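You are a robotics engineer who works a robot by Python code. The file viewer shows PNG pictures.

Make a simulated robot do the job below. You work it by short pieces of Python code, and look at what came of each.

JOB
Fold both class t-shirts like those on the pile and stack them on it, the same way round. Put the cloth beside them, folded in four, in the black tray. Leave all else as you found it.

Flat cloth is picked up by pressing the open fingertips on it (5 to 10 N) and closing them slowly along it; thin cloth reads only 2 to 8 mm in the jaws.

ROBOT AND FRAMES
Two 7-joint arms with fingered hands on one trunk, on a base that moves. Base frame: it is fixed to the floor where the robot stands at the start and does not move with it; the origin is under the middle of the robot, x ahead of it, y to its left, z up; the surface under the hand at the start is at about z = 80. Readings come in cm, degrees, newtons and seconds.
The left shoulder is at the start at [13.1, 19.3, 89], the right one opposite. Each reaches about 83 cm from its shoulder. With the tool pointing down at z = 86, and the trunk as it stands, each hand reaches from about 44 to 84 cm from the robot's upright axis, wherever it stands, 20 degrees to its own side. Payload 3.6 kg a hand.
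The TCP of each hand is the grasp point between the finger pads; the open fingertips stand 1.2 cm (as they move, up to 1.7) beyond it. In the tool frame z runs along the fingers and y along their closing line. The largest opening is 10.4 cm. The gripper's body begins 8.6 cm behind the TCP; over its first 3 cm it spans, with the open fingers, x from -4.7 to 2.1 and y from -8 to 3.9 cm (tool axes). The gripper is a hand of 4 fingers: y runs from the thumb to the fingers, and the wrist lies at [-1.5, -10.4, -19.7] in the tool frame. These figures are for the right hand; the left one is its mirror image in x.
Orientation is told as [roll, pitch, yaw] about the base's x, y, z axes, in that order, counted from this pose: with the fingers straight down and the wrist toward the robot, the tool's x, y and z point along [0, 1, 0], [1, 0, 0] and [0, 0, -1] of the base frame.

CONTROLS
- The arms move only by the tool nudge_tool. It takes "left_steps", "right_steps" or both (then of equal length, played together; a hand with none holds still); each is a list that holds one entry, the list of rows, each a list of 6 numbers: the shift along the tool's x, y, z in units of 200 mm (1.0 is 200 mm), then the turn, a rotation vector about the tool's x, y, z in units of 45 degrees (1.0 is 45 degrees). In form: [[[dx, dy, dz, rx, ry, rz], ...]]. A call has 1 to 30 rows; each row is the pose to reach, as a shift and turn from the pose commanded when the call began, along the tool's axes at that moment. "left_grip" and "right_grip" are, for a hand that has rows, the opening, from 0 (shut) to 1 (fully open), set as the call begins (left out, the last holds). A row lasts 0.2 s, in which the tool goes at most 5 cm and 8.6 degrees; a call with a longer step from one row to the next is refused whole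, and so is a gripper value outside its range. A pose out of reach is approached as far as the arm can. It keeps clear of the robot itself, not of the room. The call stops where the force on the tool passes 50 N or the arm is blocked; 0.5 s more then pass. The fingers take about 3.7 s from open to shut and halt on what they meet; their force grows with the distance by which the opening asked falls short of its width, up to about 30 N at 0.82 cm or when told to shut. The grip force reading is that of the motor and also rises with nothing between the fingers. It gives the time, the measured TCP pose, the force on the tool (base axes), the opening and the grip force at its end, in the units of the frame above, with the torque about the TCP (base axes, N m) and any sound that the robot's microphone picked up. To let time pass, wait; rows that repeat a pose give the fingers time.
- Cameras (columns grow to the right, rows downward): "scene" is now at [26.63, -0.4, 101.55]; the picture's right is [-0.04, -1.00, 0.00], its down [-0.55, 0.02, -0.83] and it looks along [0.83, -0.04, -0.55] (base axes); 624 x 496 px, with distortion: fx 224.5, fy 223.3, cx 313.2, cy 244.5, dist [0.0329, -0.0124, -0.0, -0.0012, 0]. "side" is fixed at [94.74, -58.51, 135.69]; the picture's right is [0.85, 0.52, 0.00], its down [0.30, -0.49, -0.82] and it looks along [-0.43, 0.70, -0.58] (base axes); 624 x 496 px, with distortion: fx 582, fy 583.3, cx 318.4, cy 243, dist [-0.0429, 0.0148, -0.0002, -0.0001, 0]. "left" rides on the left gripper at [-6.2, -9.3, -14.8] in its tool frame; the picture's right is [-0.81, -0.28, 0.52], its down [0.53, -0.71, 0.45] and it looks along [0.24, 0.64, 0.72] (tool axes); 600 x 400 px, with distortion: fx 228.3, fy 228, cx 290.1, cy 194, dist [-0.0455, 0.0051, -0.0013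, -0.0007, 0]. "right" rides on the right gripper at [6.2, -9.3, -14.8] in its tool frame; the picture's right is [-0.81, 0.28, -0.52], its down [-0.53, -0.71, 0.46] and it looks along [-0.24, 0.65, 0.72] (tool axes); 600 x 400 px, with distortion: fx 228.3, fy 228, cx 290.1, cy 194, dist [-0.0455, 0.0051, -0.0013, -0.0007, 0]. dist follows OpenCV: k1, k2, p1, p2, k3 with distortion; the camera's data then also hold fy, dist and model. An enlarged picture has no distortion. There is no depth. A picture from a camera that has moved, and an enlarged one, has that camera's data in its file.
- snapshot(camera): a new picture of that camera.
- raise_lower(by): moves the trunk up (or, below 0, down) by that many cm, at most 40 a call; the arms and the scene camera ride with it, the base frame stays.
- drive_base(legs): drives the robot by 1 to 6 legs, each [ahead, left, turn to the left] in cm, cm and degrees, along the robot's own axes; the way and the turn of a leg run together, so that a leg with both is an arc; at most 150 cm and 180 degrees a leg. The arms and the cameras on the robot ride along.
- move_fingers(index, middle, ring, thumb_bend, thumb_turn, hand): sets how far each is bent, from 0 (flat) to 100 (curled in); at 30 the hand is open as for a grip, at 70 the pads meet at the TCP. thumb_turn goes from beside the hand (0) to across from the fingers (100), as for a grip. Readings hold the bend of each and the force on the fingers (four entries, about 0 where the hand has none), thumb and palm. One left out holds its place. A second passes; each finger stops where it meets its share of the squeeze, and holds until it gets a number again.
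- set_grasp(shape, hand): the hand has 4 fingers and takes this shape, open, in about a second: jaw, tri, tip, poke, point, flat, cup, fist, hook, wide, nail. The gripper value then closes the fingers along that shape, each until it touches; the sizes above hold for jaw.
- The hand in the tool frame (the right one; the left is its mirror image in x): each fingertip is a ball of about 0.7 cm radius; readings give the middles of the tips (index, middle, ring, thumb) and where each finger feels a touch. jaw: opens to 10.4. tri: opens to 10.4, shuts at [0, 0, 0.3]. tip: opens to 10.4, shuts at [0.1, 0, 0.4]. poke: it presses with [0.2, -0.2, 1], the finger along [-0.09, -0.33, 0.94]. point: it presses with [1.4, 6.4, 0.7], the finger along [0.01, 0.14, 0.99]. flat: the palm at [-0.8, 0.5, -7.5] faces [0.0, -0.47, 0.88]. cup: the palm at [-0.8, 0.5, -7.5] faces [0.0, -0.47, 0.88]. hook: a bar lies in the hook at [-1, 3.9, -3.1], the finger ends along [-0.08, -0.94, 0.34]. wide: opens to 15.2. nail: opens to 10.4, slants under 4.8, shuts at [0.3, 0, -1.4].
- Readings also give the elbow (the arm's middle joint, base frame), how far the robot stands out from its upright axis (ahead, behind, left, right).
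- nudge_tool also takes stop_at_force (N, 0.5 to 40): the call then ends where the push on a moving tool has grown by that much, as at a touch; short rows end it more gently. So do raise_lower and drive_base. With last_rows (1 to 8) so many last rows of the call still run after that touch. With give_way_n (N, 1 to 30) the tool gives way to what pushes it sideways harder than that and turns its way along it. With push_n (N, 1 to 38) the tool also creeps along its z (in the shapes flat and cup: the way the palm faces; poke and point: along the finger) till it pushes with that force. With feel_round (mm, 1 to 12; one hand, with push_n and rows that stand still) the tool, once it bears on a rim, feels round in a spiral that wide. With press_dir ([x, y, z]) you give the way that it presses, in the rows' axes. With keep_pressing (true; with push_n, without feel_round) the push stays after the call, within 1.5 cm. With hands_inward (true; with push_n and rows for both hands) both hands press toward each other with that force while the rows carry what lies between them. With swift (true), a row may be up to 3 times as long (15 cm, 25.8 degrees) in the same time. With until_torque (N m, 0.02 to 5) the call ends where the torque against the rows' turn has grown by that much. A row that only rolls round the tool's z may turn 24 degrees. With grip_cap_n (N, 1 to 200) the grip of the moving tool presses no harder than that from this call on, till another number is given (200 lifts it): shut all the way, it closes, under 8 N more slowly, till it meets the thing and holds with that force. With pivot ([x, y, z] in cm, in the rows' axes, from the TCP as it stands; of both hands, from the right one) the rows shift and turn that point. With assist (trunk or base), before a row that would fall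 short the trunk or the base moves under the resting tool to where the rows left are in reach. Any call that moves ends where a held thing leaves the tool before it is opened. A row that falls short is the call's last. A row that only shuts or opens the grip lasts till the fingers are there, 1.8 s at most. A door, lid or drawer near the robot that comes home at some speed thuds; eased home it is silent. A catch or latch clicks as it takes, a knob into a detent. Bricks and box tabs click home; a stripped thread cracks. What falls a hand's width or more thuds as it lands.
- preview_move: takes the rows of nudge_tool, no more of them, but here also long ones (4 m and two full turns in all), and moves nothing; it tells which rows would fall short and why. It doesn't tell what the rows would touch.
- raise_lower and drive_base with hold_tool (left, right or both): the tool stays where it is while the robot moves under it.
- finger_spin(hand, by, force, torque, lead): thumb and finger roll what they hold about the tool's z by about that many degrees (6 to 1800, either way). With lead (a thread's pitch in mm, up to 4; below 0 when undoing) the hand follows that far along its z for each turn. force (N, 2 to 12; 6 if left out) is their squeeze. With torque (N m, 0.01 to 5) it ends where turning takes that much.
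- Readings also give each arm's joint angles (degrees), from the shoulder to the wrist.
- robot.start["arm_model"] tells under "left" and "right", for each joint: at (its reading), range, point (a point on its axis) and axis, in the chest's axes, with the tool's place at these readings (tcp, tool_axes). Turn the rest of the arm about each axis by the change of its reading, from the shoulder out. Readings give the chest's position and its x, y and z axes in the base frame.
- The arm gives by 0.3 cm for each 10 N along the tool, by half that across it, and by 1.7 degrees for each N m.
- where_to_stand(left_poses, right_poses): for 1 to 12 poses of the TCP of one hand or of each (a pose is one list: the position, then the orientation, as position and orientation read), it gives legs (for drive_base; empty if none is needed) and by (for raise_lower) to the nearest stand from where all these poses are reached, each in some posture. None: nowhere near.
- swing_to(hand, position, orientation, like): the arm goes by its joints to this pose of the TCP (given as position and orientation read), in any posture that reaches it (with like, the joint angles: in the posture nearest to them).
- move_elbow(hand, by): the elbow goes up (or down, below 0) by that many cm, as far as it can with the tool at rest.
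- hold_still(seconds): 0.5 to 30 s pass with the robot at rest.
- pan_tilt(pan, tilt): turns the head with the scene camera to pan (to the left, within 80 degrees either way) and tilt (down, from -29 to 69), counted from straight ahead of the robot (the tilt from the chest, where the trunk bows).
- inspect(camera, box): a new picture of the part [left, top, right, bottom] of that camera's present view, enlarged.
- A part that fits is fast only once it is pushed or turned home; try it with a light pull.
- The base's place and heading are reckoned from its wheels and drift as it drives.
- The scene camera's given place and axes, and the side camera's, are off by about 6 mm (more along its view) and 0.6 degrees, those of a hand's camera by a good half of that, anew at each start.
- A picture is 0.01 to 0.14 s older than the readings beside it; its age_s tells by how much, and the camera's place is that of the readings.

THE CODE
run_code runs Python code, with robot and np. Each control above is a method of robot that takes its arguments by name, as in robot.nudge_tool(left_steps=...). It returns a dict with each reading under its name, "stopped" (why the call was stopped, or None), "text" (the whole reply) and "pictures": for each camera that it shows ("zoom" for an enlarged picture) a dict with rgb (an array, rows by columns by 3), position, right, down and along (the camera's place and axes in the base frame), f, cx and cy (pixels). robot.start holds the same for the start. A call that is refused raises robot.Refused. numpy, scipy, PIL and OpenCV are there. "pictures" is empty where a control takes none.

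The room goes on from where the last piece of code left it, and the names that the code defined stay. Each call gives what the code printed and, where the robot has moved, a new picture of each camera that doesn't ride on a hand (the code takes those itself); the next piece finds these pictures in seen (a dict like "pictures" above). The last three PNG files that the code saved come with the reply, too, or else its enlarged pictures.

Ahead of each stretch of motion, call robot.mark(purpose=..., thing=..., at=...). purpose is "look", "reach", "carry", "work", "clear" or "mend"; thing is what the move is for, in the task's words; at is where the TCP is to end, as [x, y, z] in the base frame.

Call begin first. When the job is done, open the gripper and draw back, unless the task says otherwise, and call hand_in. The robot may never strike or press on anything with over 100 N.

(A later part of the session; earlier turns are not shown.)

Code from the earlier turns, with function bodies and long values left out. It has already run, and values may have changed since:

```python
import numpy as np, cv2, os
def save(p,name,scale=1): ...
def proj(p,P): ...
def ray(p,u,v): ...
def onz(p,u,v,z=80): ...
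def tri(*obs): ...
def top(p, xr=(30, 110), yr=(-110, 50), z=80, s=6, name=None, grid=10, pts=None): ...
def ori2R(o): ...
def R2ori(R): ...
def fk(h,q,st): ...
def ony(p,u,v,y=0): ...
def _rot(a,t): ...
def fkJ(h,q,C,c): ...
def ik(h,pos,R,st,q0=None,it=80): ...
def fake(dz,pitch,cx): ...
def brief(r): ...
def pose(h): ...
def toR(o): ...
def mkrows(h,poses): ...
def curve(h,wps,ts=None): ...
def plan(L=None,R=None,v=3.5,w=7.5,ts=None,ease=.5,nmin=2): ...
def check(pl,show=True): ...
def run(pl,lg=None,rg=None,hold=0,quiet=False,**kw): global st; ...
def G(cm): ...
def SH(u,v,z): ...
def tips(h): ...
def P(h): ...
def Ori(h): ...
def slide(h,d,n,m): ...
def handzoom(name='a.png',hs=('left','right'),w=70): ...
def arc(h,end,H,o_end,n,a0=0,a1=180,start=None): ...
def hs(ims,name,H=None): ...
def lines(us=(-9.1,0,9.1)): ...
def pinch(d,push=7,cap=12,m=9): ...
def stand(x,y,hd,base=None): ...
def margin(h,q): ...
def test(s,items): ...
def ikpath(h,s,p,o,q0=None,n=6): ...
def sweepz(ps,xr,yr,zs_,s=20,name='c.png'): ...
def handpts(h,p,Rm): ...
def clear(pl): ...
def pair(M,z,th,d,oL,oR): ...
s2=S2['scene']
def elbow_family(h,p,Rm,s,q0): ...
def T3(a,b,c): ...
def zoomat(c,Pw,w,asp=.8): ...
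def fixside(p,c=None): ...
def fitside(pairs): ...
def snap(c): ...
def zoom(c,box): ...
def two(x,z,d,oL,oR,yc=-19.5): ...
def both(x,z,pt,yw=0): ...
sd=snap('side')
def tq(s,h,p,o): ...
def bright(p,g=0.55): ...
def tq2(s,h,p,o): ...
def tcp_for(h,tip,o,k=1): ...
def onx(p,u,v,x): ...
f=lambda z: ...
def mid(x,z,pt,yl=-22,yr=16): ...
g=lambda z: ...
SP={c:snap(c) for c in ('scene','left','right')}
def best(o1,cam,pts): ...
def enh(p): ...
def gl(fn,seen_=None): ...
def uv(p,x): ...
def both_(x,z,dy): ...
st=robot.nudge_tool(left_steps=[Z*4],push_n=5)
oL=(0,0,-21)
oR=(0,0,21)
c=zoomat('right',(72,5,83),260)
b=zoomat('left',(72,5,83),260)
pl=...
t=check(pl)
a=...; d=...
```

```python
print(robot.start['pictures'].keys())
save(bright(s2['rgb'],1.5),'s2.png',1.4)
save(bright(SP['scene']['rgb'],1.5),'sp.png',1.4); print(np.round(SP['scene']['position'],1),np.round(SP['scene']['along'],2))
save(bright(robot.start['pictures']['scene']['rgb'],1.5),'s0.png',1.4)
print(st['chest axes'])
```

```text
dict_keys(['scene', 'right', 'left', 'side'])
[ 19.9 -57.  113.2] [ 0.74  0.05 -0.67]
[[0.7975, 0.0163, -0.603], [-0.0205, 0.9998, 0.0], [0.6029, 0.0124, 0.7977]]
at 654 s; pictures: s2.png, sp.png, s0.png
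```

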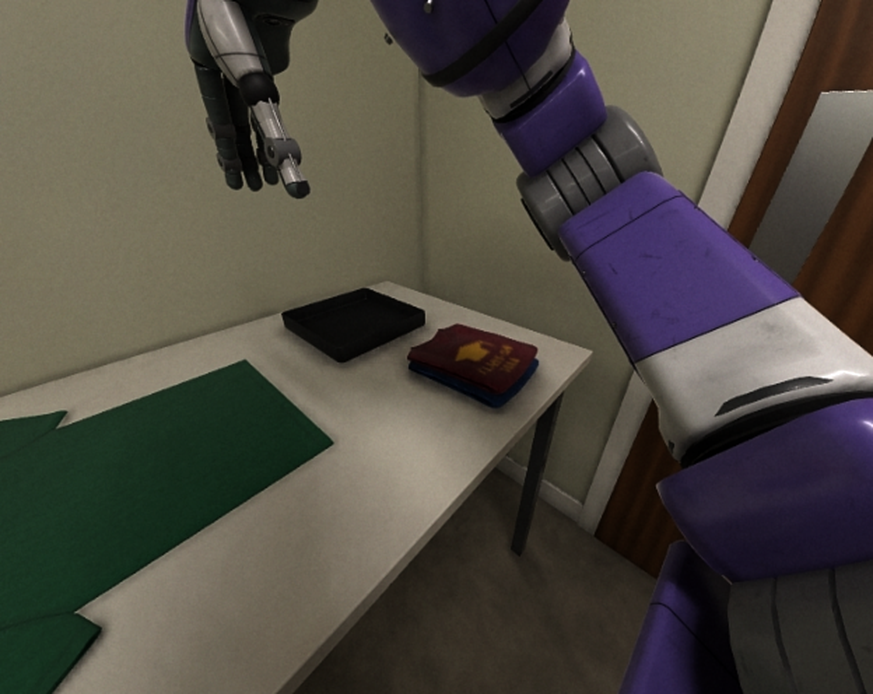

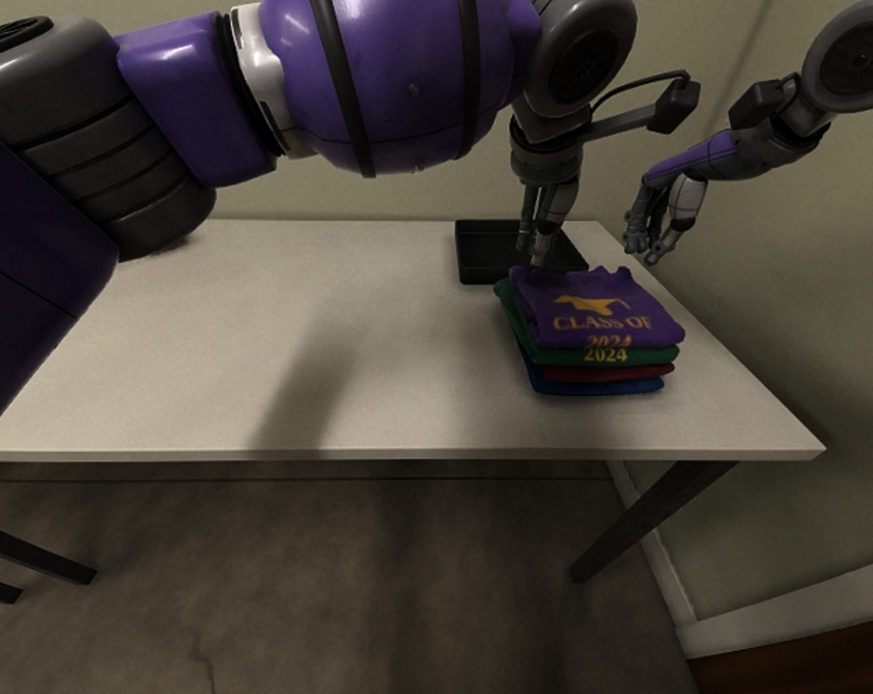

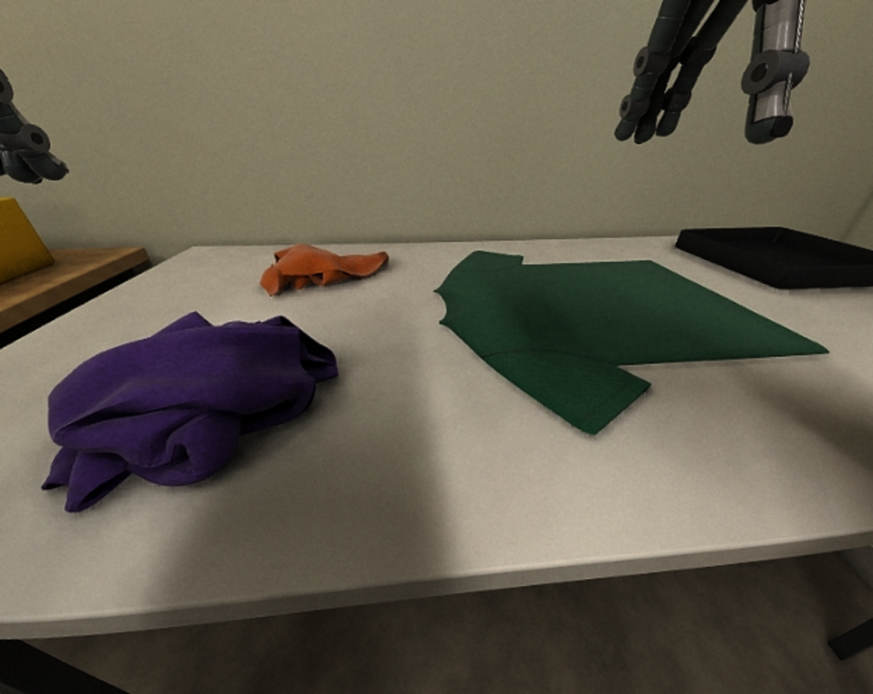

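```python
p_=SP['scene']
for x in [(571,570),(574,582),(588,582)]: print(np.round(onz(p_,x[0]/1.4,x[1]/1.4,0),1))
for x in [(511,547),(520,555)]: print(np.round(onz(s2,x[0]/1.4,x[1]/1.4,0),1))
print('corner',np.round(onz(p_,825/1.4,449/1.4,80),1),'edge',np.round(onz(p_,400/1.4,450/1.4,80),1),'wall',np.round(onz(p_,692/1.4,660/1.4,0),1),np.round(onz(p_,610/1.4,480/1.4,0),1))
for x in [(455,220),(460,281),(588,266),(553,220)]: print('tray',np.round(onz(p_,x[0]/1.4,x[1]/1.4,83.5),1))
hs([bright(robot.start['pictures']['side']['rgb'],1.3),bright(sd['rgb'],1.3),bright(snap('side')['rgb'],1.3)],'s.png',497)
print(robot.start['text'][:2500])
```

```text
[ 47.5 -94.3   0. ]
[ 44.7 -94.5   0. ]
[ 45.  -98.5   0. ]
[ 46.2 -95.4   0. ]
[ 42.7 -95.4   0. ]
corner [ 41.8 -99.3  80. ] edge [ 38.1 -51.3  80. ] wall [  30.5 -120.1    0. ] [  75.8 -114.8    0. ]
tray [ 98.8 -55.6  83.5]
tray [ 69.8 -57.4  83.5]
tray [ 76.9 -81.8  83.5]
tray [100.3 -79.7  83.5]
clock: 0.0
left_position: [43.04, 22.41, 100.24]
left_orientation: [-0.1, -0.1, 0.1]
left_ft_force: [0.0, 0.0, 0.0]
left_moment: [0.0, 0.0, 0.0]
left_opening: 10.36
left_grasp_force: 0.0
left_shape: jaw
left_bend: [30.0, 30.0, 30.0, 30.0, 97.0]
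left_finger forces: [0.0, 0.0, 0.0, 0.1, 0.1, 0.0]
left_fingertips: [[-0.6, 5.89, 0.33], [1.07, 5.86, 0.4], [2.76, 6.04, 0.0], [0.01, -5.85, 0.27]]
left_joint angles: [167.0, 58.6, -59.7, 115.8, 100.7, -115.2, 59.2]
left_elbow: [27.7, 44.6, 100.3]
right_position: [50.34, -17.04, 102.3]
right_orientation: [0.0, 0.0, 0.0]
right_ft_force: [0.0, 0.0, 0.0]
right_moment: [0.0, 0.0, 0.0]
right_opening: 10.36
right_grasp_force: 0.0
right_shape: jaw
right_bend: [30.0, 30.0, 30.0, 30.0, 97.0]
right_finger forces: [0.0, 0.1, 0.1, 0.0, 0.1, 0.0]
right_fingertips: [[0.64, 5.83, 0.31], [-1.1, 5.93, 0.35], [-2.91, 5.93, 0.0], [-0.04, -5.89, 0.2]]
right_joint angles: [162.8, 43.1, -60.0, 101.5, -91.1, 115.2, -123.4]
right_elbow: [33.8, -38.7, 102.2]
trunk travel left (down, up): [-12.6, 41.0]
robot x, y, heading: [-0.22, 0.18, -0.1]
stands out: [58.0, 30.0, 52.0, 46.0]
chest position: [11.68, -0.0, 90.35]
chest axes: [[0.723, 0.0, -0.6908], [0.0, 1.0, 0.0], [0.6908, 0.0, 0.723]]
head pan, tilt: [-2.5, 33.5]
at 656 s; pictures: s.png
```

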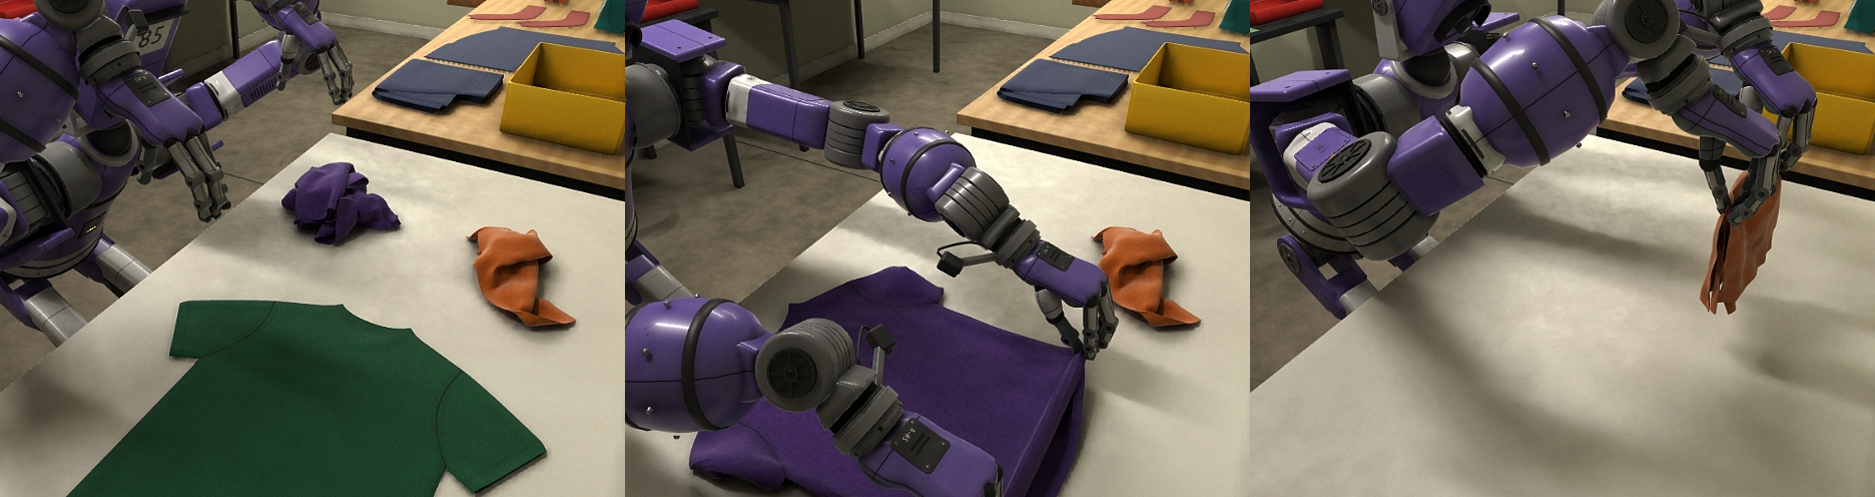

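```python
for sx,sy,hd in [(21,-57,0),(21,-56,-4)]:
    s_=stand(sx,sy,hd); print(sx,sy,hd)
    for (x,z,p) in [(94,100,-10),(86,90,-5),(77.5,83,0),(77.5,83,-15)]:
        print('  ',x,z,p,tq(s_,'left',np.array([x-0.3,-63.5-(94-x)*0.06,z]),(0,p,-18)),'|',tq(s_,'right',np.array([x+0.3,-74.5-(94-x)*0.06,z]),(0,p,24)))
pre=robot.where_to_stand(left_poses=[[93.7,-63.5,100,0,-10,-18],[77.2,-64.5,83,0,0,-18]],right_poses=[[94.3,-74.5,100,0,-10,24],[77.8,-75.5,83,0,0,24]])
print(pre['text'][:400] if isinstance(pre,dict) else pre)
```

```text
21 -57 0
   94 100 -10 l [ 93.7 -63.5 100. ] (0, -10, -18) e0.0 m23 q[134, 1, -65, 50, 56, -72, 29] elb[61.0, -40.0, 107.0] | r [ 94.3 -74.5 100. ] (0, -10, 24) e0.7 m0 q[145, 37, -91, 65, -87, 58, -172] elb[56.0, -92.0, 110.0]
   86 90 -5 l [ 85.7  -63.98  90.  ] (0, -5, -18) e0.0 m33 q[123, 10, -70, 81, 51, -80, 48] elb[62.0, -34.0, 100.0] | r [ 86.3  -74.98  90.  ] (0, -5, 24) e0.0 m11 q[123, 49, -72, 92, -105, 66, -161] elb[53.0, -98.0, 101.0]
   77.5 83 0 l [ 77.2  -64.49  83.  ] (0, 0, -18) e0.0 m28 q[115, 14, -74, 99, 48, -87, 61] elb[61.0, -32.0, 96.0] | r [ 77.8  -75.49  83.  ] (0, 0, 24) e0.0 m22 q[117, 60, -75, 112, -110, 65, -150] elb[49.0, -102.0, 99.0]
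   77.5 83 -15 l [ 77.2  -64.49  83.  ] (0, -15, -18) e0.0 m31 q[111, 19, -78, 111, 30, -83, 69] elb[60.0, -30.0, 94.0] | r [ 77.8  -75.49  83.  ] (0, -15, 24) e0.0 m22 q[109, 68, -74, 121, -125, 48, -141] elb[44.0, -104.0, 98.0]
21 -56 -4
   94 100 -10 l [ 93.7 -63.5 100. ] (0, -10, -18) e0.0 m29 q[133, 6, -65, 56, 54, -75, 33] elb[63.0, -39.0, 106.0] | r [ 94.3 -74.5 100. ] (0, -10, 24) e5.6 m0 q[148, 35, -100, 61, -80, 53, -172] elb[54.0, -93.0, 111.0]
   86 90 -5 l [ 85.7  -63.98  90.  ] (0, -5, -18) e0.0 m33 q[122, 15, -69, 84, 50, -82, 50] elb[63.0, -34.0, 100.0] | r [ 86.3  -74.98  90.  ] (0, -5, 24) e0.0 m8 q[124, 44, -72, 88, -104, 65, -164] elb[53.0, -97.0, 101.0]
   77.5 83 0 l [ 77.2  -64.49  83.  ] (0, 0, -18) e0.0 m26 q[115, 18, -74, 102, 47, -88, 63] elb[62.0, -32.0, 96.0] | r [ 77.8  -75.49  83.  ] (0, 0, 24) e0.0 m19 q[117, 55, -75, 108, -110, 65, -153] elb[48.0, -101.0, 99.0]
   77.5 83 -15 l [ 77.2  -64.49  83.  ] (0, -15, -18) e0.0 m29 q[111, 22, -77, 113, 29, -85, 71] elb[61.0, -30.0, 94.0] | r [ 77.8  -75.49  83.  ] (0, -15, 24) e0.0 m26 q[110, 63, -74, 118, -124, 49, -145] elb[44.0, -103.0, 97.0]
legs: [[15.0, -60.0, 0.0]]
by: 10.0
at 656 s; pictures: scene, side
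```

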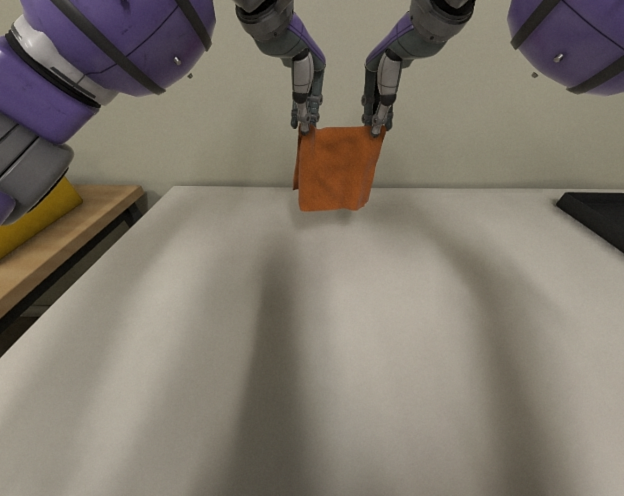

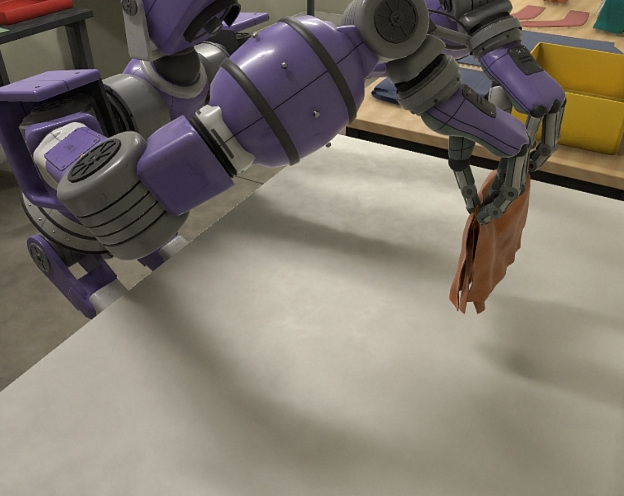

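```python
robot.mark(purpose="carry",thing="the cloth, folded in four, to the black tray",at=[84.7,-50.8,103])
st=robot.drive_base(legs=[[1.4,-61.5,0]]); brief(st); print(st['stands out'])
a=zoomat('scene',(85,-68,84),200); ps=snap('scene'); c=snap('right'); b=snap('left')
save(bright(a['rgb'],1.7),'a.png',1.6); hs([bright(b['rgb'],1.5),bright(c['rgb'],1.6)],'b.png',500)
```

```text
{'clock': 662.1, 'stopped': None, 'robot x, y, heading': [20.41, -58.64, 2.3], 'chest position': [28.61, -58.21, 102.8]}
left pos [84.65, -51.35, 103.05] ori [0.5, -4.8, -19.8] F [0.4, -1.7, -0.1] open 0.0 gf 12.3 ff [0.1, 0.1, 0.0, 0.0, 0.0, 0.0] elb [58.1, -27.0, 106.5]
right pos [84.82, -62.52, 102.99] ori [0.0, -5.1, 21.8] F [-0.1, 2.0, 0.3] open 0.0 gf 12.5 ff [0.0, 0.0, 0.0, 0.0, 0.0, 0.0] elb [59.2, -89.2, 108.3]
[69.0, 29.0, 38.0, 40.0]
at 662 s; pictures: scene, side, a.png, b.png
```

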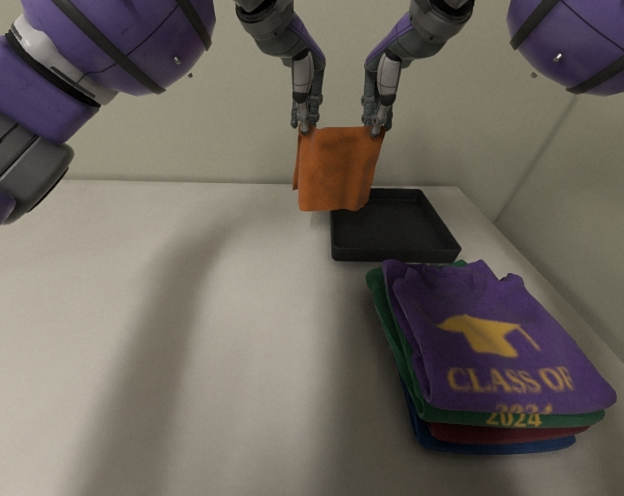

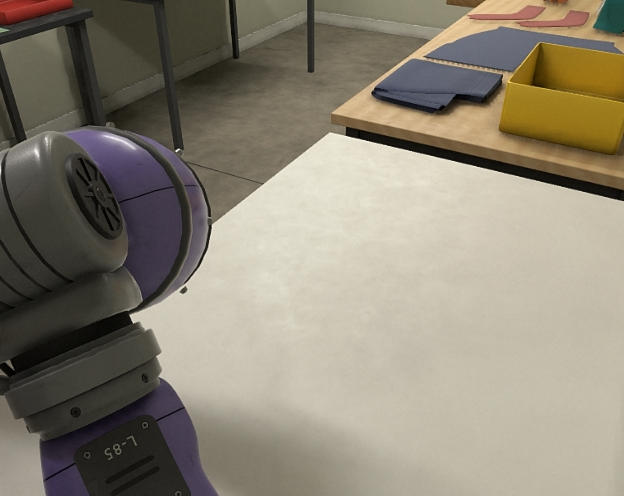

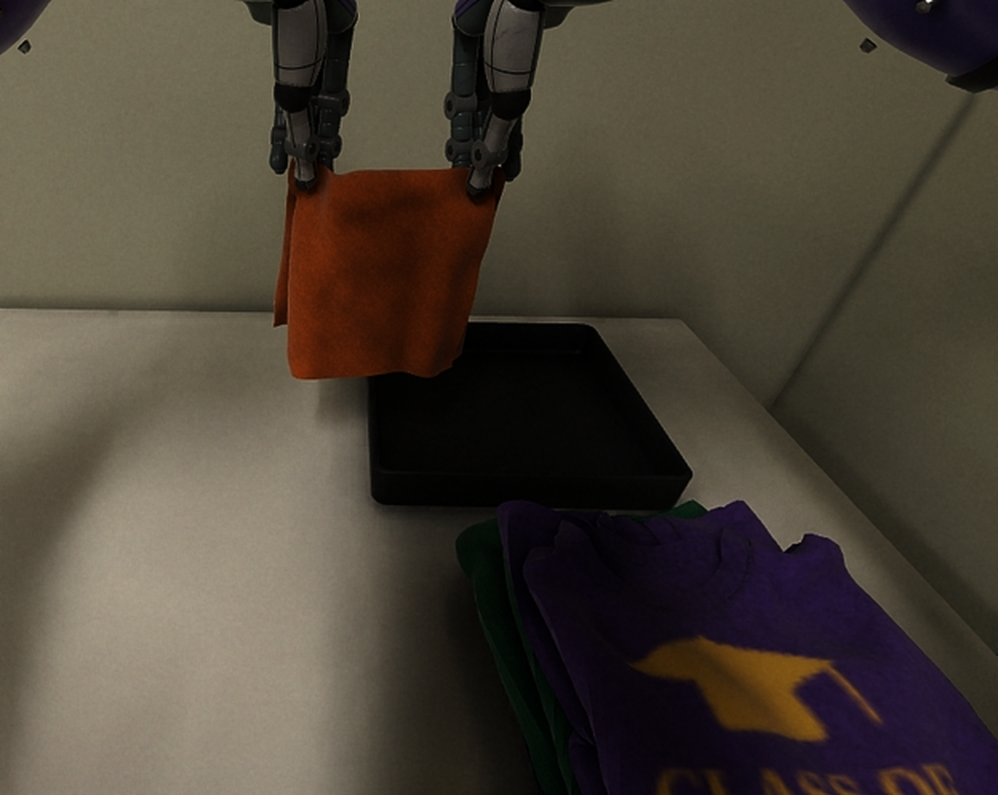

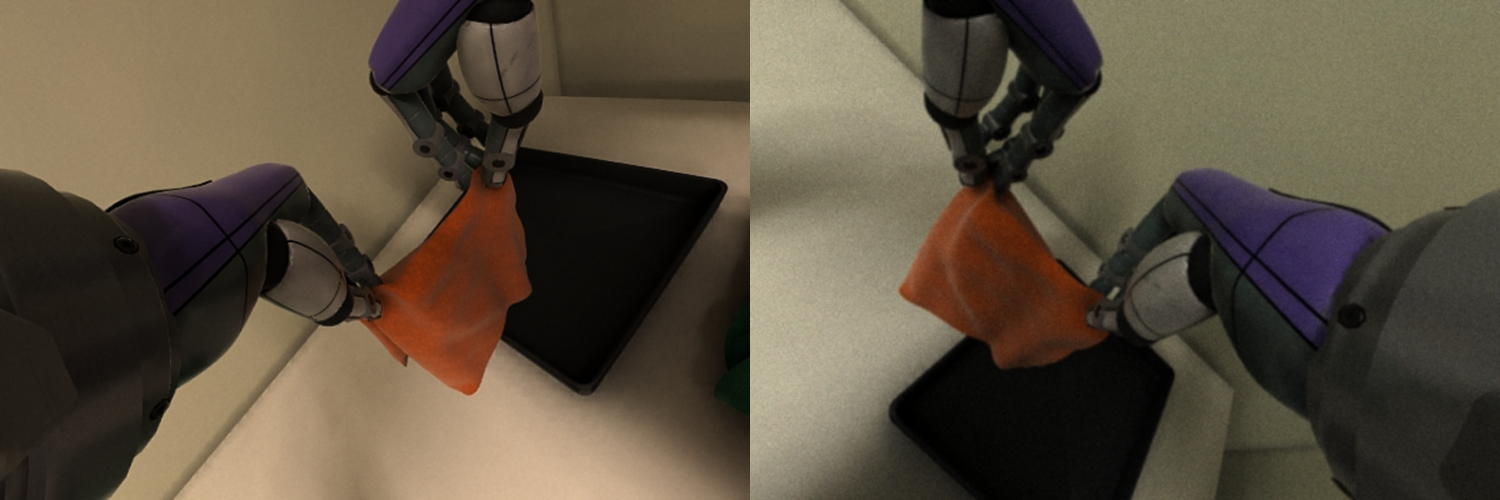

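```python
k6=500/400
A_=lambda x:(a,x[0]/1.6,x[1]/1.6); B_=lambda x:(b,x[0]/k6,x[1]/k6); C_=lambda x:(c,(x[0]-750)/k6,x[1]/k6)
print('near left',tri(A_((371,471)),B_((587,394)),C_((890,414))))
print('near right',tri(A_((692,475)),B_((727,184))))
print('far right',tri(A_((593,324)),C_((1173,375))))
def gam(p_,g_=0.45): 
    q=dict(p_); q['rgb']=(255*(p_['rgb']/255.)**g_).astype(np.uint8); return q
a3=zoomat('scene',(86,-69,82),150); b3=zoomat('left',(82,-69,82),260); c3=zoomat('right',(86,-69,82),260)
ims=[np.array(top(gam(p_),(68,104),(-88,-52),83.6,14,None,grid=2)) for p_ in (a3,b3,c3)]
hs(ims,'t.png',504)
save(gam(a3)['rgb'],'a.png',1.5)
```

```text
near left (array([ 74.49, -57.41,  83.64]), [0.48, 0.29, 0.63])
near right (array([ 76.93, -81.69,  83.61]), [0.07, 0.07])
far right (array([ 99.93, -79.49,  84.1 ]), [0.02, 0.02])
at 663 s; pictures: t.png, a.png
```

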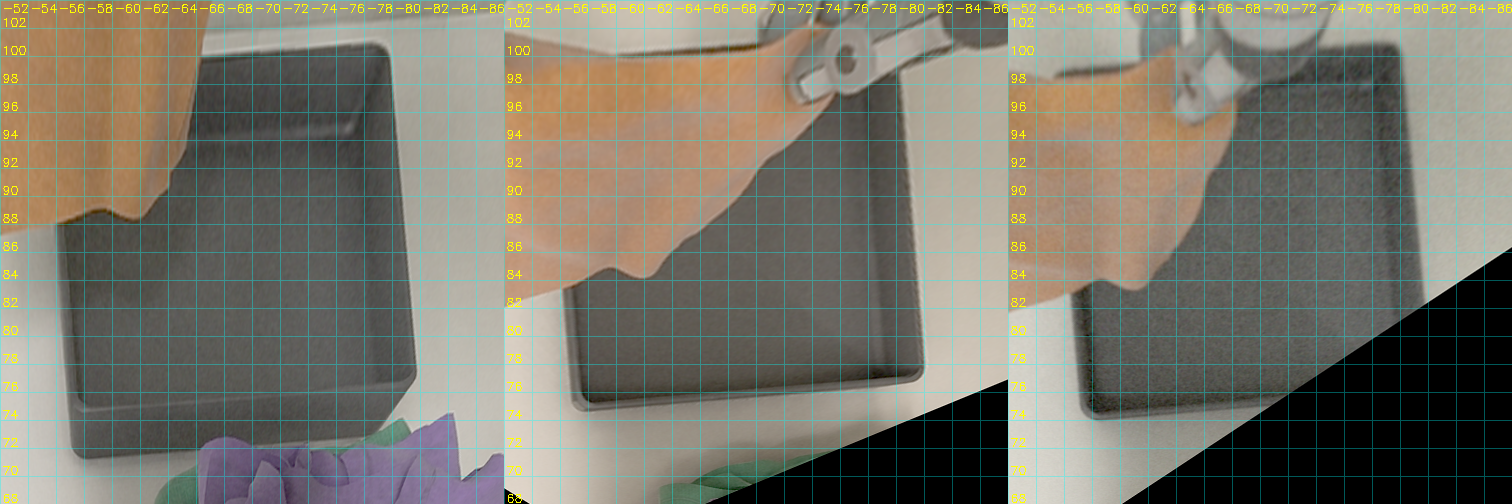

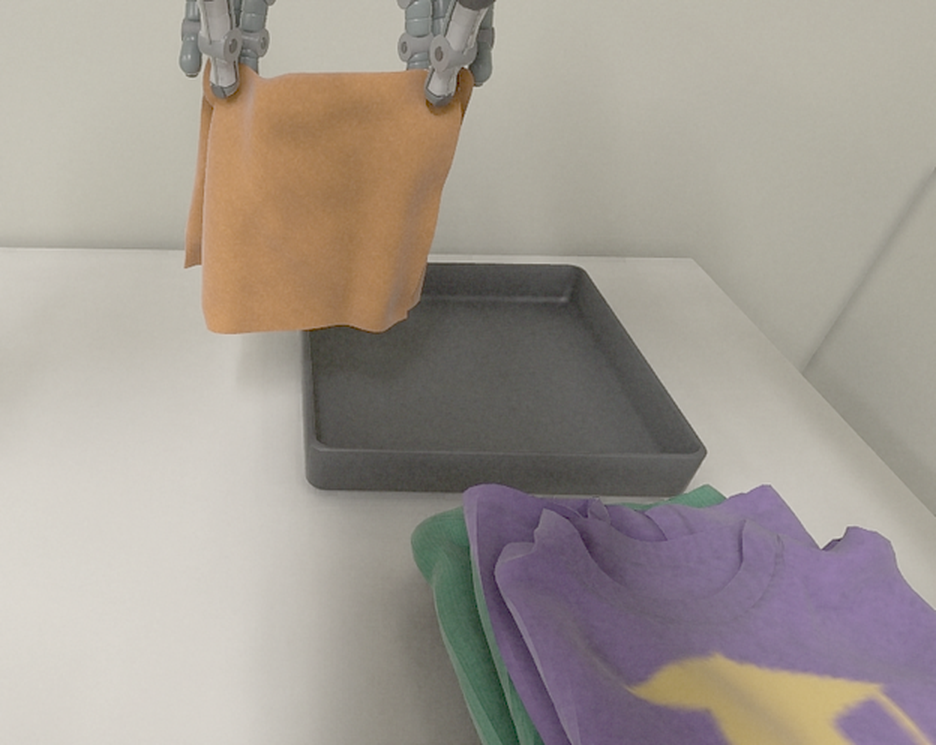

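```python
A3=lambda x:(a3,x[0]/1.5,x[1]/1.5)
print('far half, left',tri(A3((185,267)),B_((405,364))))
print('near half, left',tri(A3((213,333)),B_((470,394)),C_((901,291))))
print('near half, right',tri(A3((378,331)),B_((527,297)),C_((1000,367))))
print('floor far right',tri(A3((570,301)),(c3,*proj(c3,np.array([97.5,-77.3,83.6])))) if False else '')
b4=zoomat('left',(83,-57,90),200); c4=zoomat('right',(83,-57,90),200); a4=zoomat('scene',(84,-57,93),90)
hs([bright(b4['rgb'],1.3),bright(c4['rgb'],1.4)],'b.png',480); save(bright(a4['rgb'],1.5),'a.png',1.3)
```

```text
far half, left (array([ 86.22, -47.65,  89.34]), [0.01, 0.01])
near half, left (array([ 80.03, -50.39,  88.17]), [0.14, 0.35, 0.33])
near half, right (array([ 82.42, -61.06,  87.37]), [0.17, 0.42, 0.36])
floor far right
at 663 s; pictures: b.png, a.png
```

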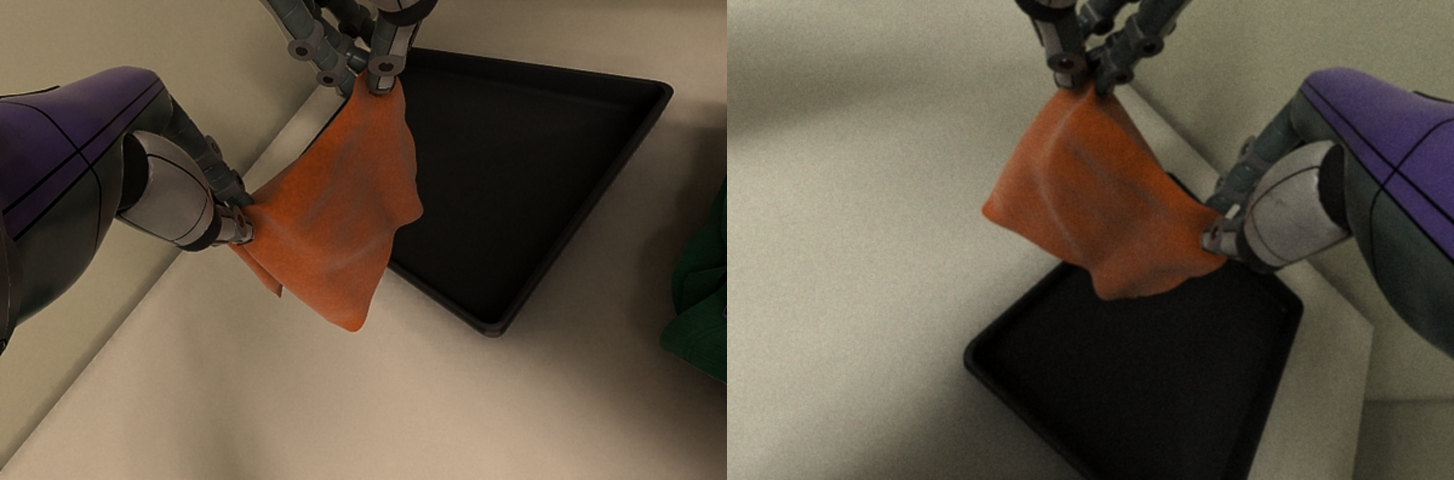

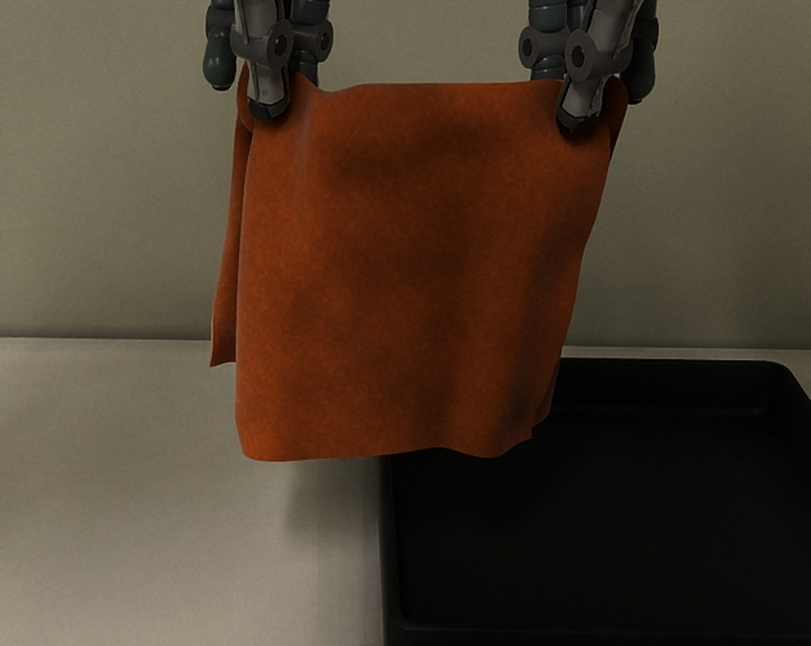

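```python
th_=np.radians(5.0); Uv=np.array([np.cos(th_),np.sin(th_),0]); Vv=np.array([-np.sin(th_),np.cos(th_),0]); TC=np.array([87.55,-68.3,0])
def tp(u,v,z): return TC+u*Uv+v*Vv+[0,0,z]
W=[(-5.0,5,102.7,-3),(-8.6,-0.3,100.5,0),(-9.4,-0.7,96.6,0),(-8.0,-0.7,94.3,0),(-4.3,-0.7,91.8,0),(0.6,-0.7,87.8,-2),(5.0,-0.7,84.2,-4),(6.8,-0.7,83.0,-4)]
robot.mark(purpose="carry",thing="the cloth, folded in four, into the black tray",at=[float(x) for x in tp(6.8,4.8,83)])
pl=plan(L=[(tp(u,v+5.5,z),(0,p,-19)) for u,v,z,p in W],R=[(tp(u,v-5.5,z),(0,p,23)) for u,v,z,p in W],v=2.2)
t=check(pl); clear(pl)
```

```text
left 25 rows; ik err 0.05 elbow min z 98.8 q [120.   1. -74.  50.  56. -61.  29.]
right 25 rows; ik err 0.05 elbow min z 98.2 q [ 118.   35.  -72.   65. -108.   58. -171.]
every row is in reach
left fingertips at the last pose, as now bent (base frame): [[94.2, -63.6, 82.5], [94.9, -62.1, 82.6], [94.8, -60.4, 82.9], [93.2, -62.6, 82.6]]
right fingertips at the last pose, as now bent (base frame): [[95.3, -73.0, 82.6], [95.6, -74.7, 82.5], [96.0, -76.4, 83.0], [93.9, -74.1, 82.6]]
arm-arm clearance 1.3 (11, 6, 6)
at 663 s; pictures: scene, side
```

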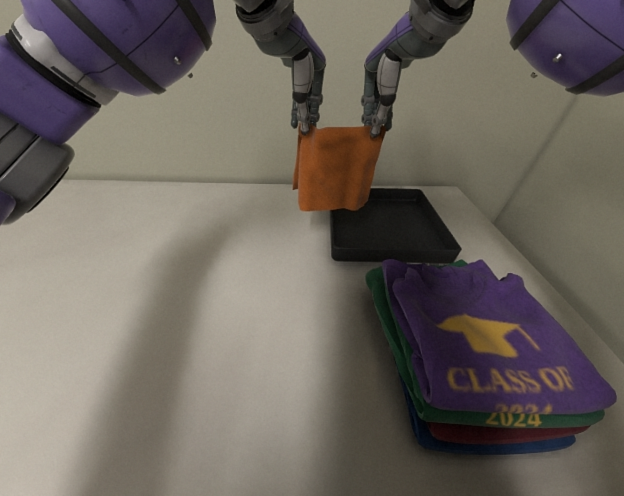

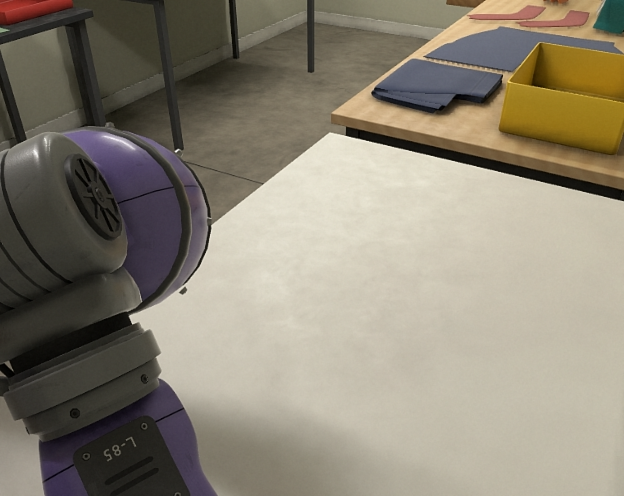

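```python
run(pl,hold=1)
a=zoomat('scene',(86,-69,83),150); b=zoomat('left',(87,-68,82),330); c=zoomat('right',(87,-68,82),330)
save(gam(a,0.6)['rgb'],'a.png',1.5); hs([gam(b,0.7)['rgb'],gam(c,0.6)['rgb']],'b.png',500)
```

```text
{'clock': 668.3, 'stopped': None, 'robot x, y, heading': [20.41, -58.62, 2.3], 'chest position': [28.58, -58.12, 102.81]}
left pos [93.87, -62.89, 83.02] ori [-0.1, -4.0, -19.0] F [-0.1, -0.2, -0.1] open 0.0 gf 12.1 ff [0.1, 0.0, 0.0, 0.0, 0.0, 0.0] elb [60.6, -39.8, 98.6]
right pos [94.83, -73.78, 83.05] ori [-0.1, -4.0, 23.2] F [-0.4, 0.2, 1.2] open 0.0 gf 11.7 ff [0.0, 0.1, 0.0, 0.1, 0.0, 0.1] elb [58.5, -91.8, 98.3]
at 668 s; pictures: scene, side, a.png, b.png
```

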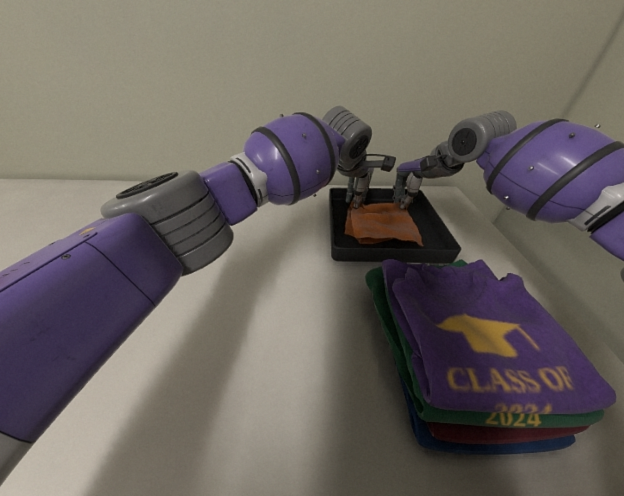

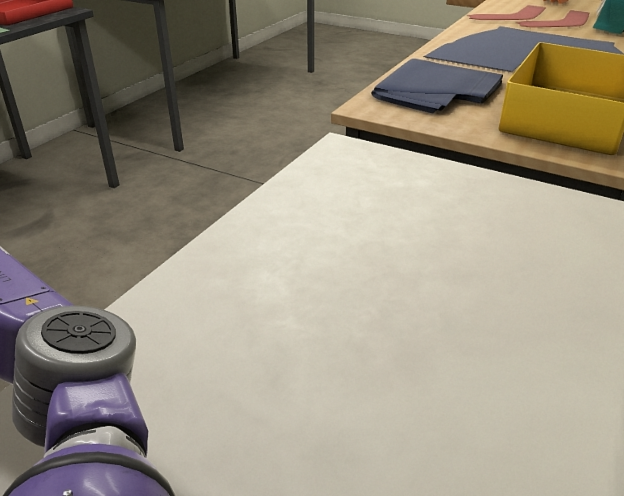

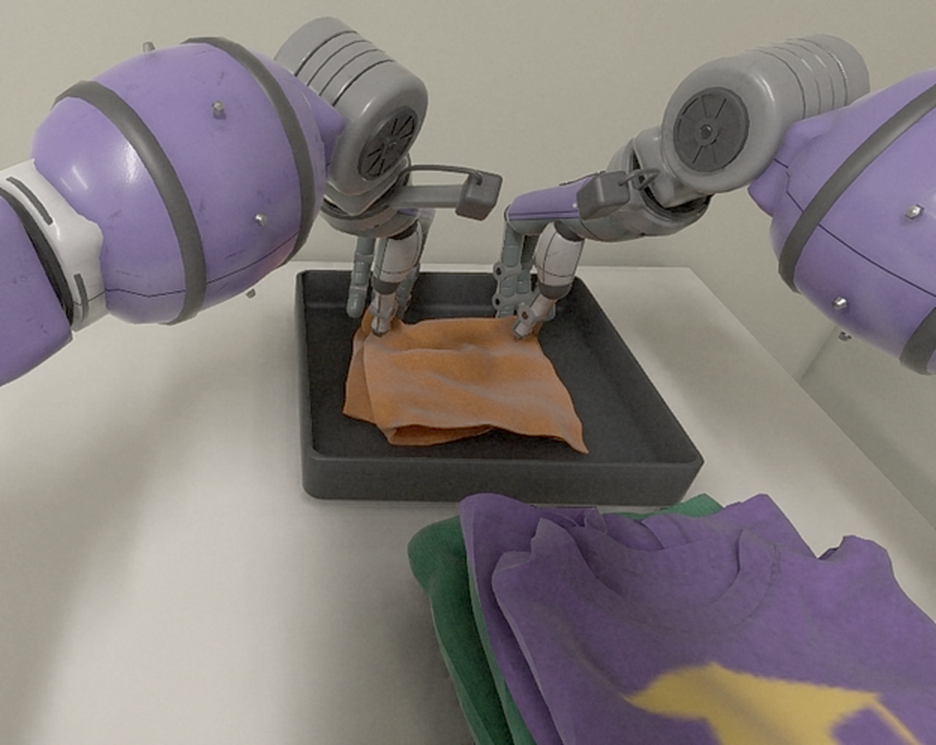

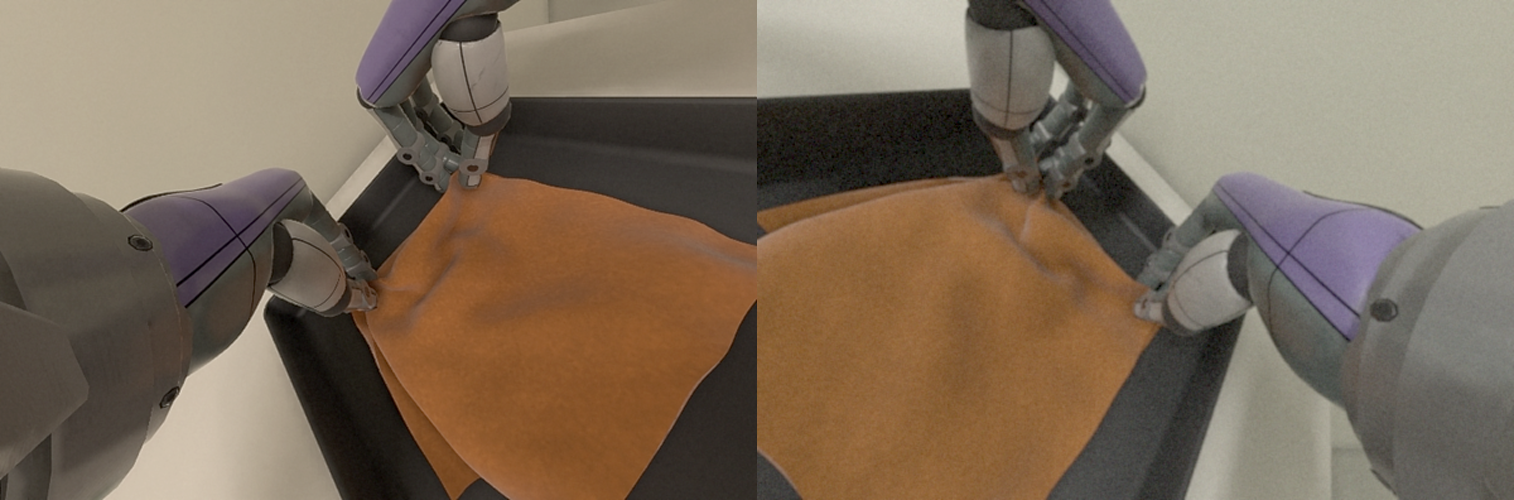

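```python
a=zoomat('scene',(86,-68,82),85); b=snap('left'); c=snap('right')
save(gam(a,0.65)['rgb'],'a.png',1.6)
ims=[np.array(top(gam(p_,0.65),(72,102),(-84,-53),81.3,16,None,grid=2)) for p_ in (a,b,c)]
hs(ims,'t.png',480)
```

```text
at 668 s; pictures: a.png, t.png
```

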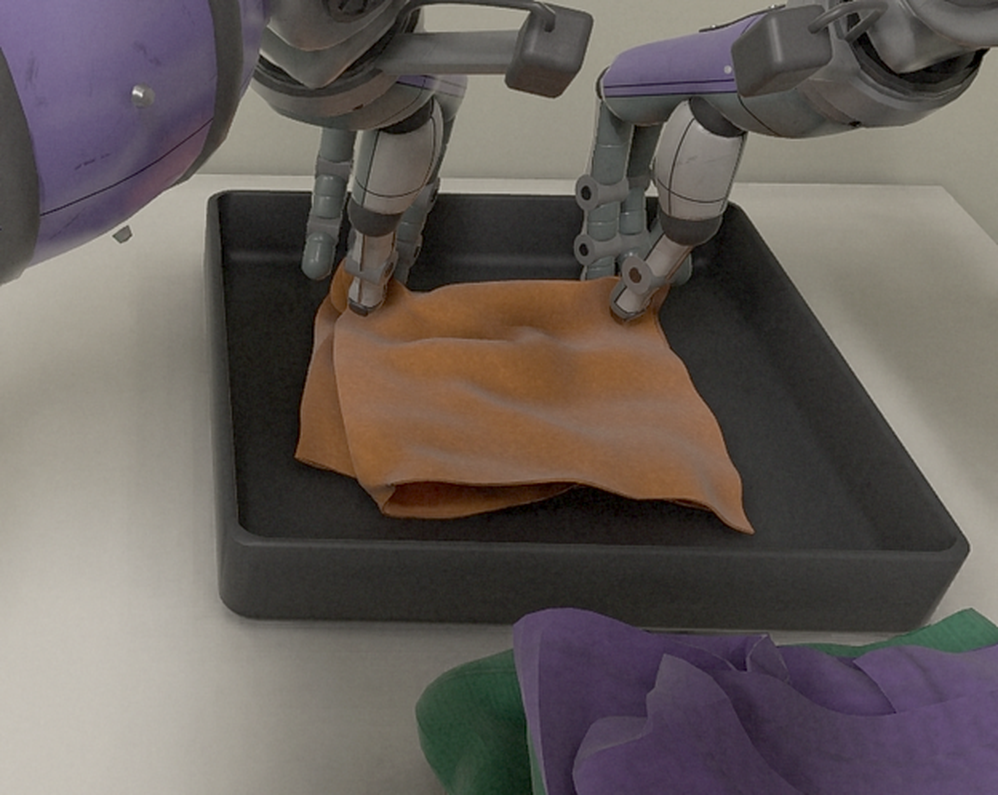

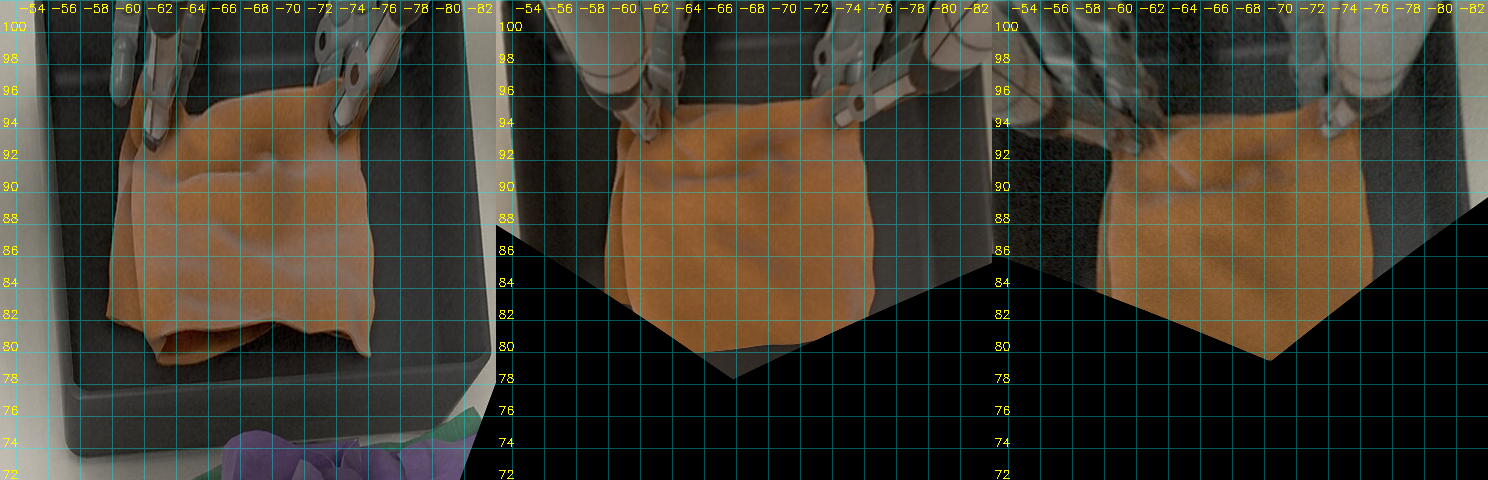

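```python
a=zoomat('scene',(81,-68,81.5),80)
def stack(c_,P_,w_,n=6):
    zs_=[zoomat(c_,P_,w_) for _ in range(n)]; q=dict(zs_[0]); q['rgb']=np.mean([z_['rgb'].astype(float) for z_ in zs_],0); return q
q=stack('scene',(81,-68,81.5),80)
im=(255*(q['rgb']/255.)**0.42).clip(0,255).astype(np.uint8)
save(im[130:370,120:540],'a.png',3.2)
S=1.6
b=snap('left'); c=snap('right')
hs([gam(b,0.6)['rgb'],gam(c,0.6)['rgb']],'b.png',520)
```

```text
at 668 s; pictures: a.png, b.png
```

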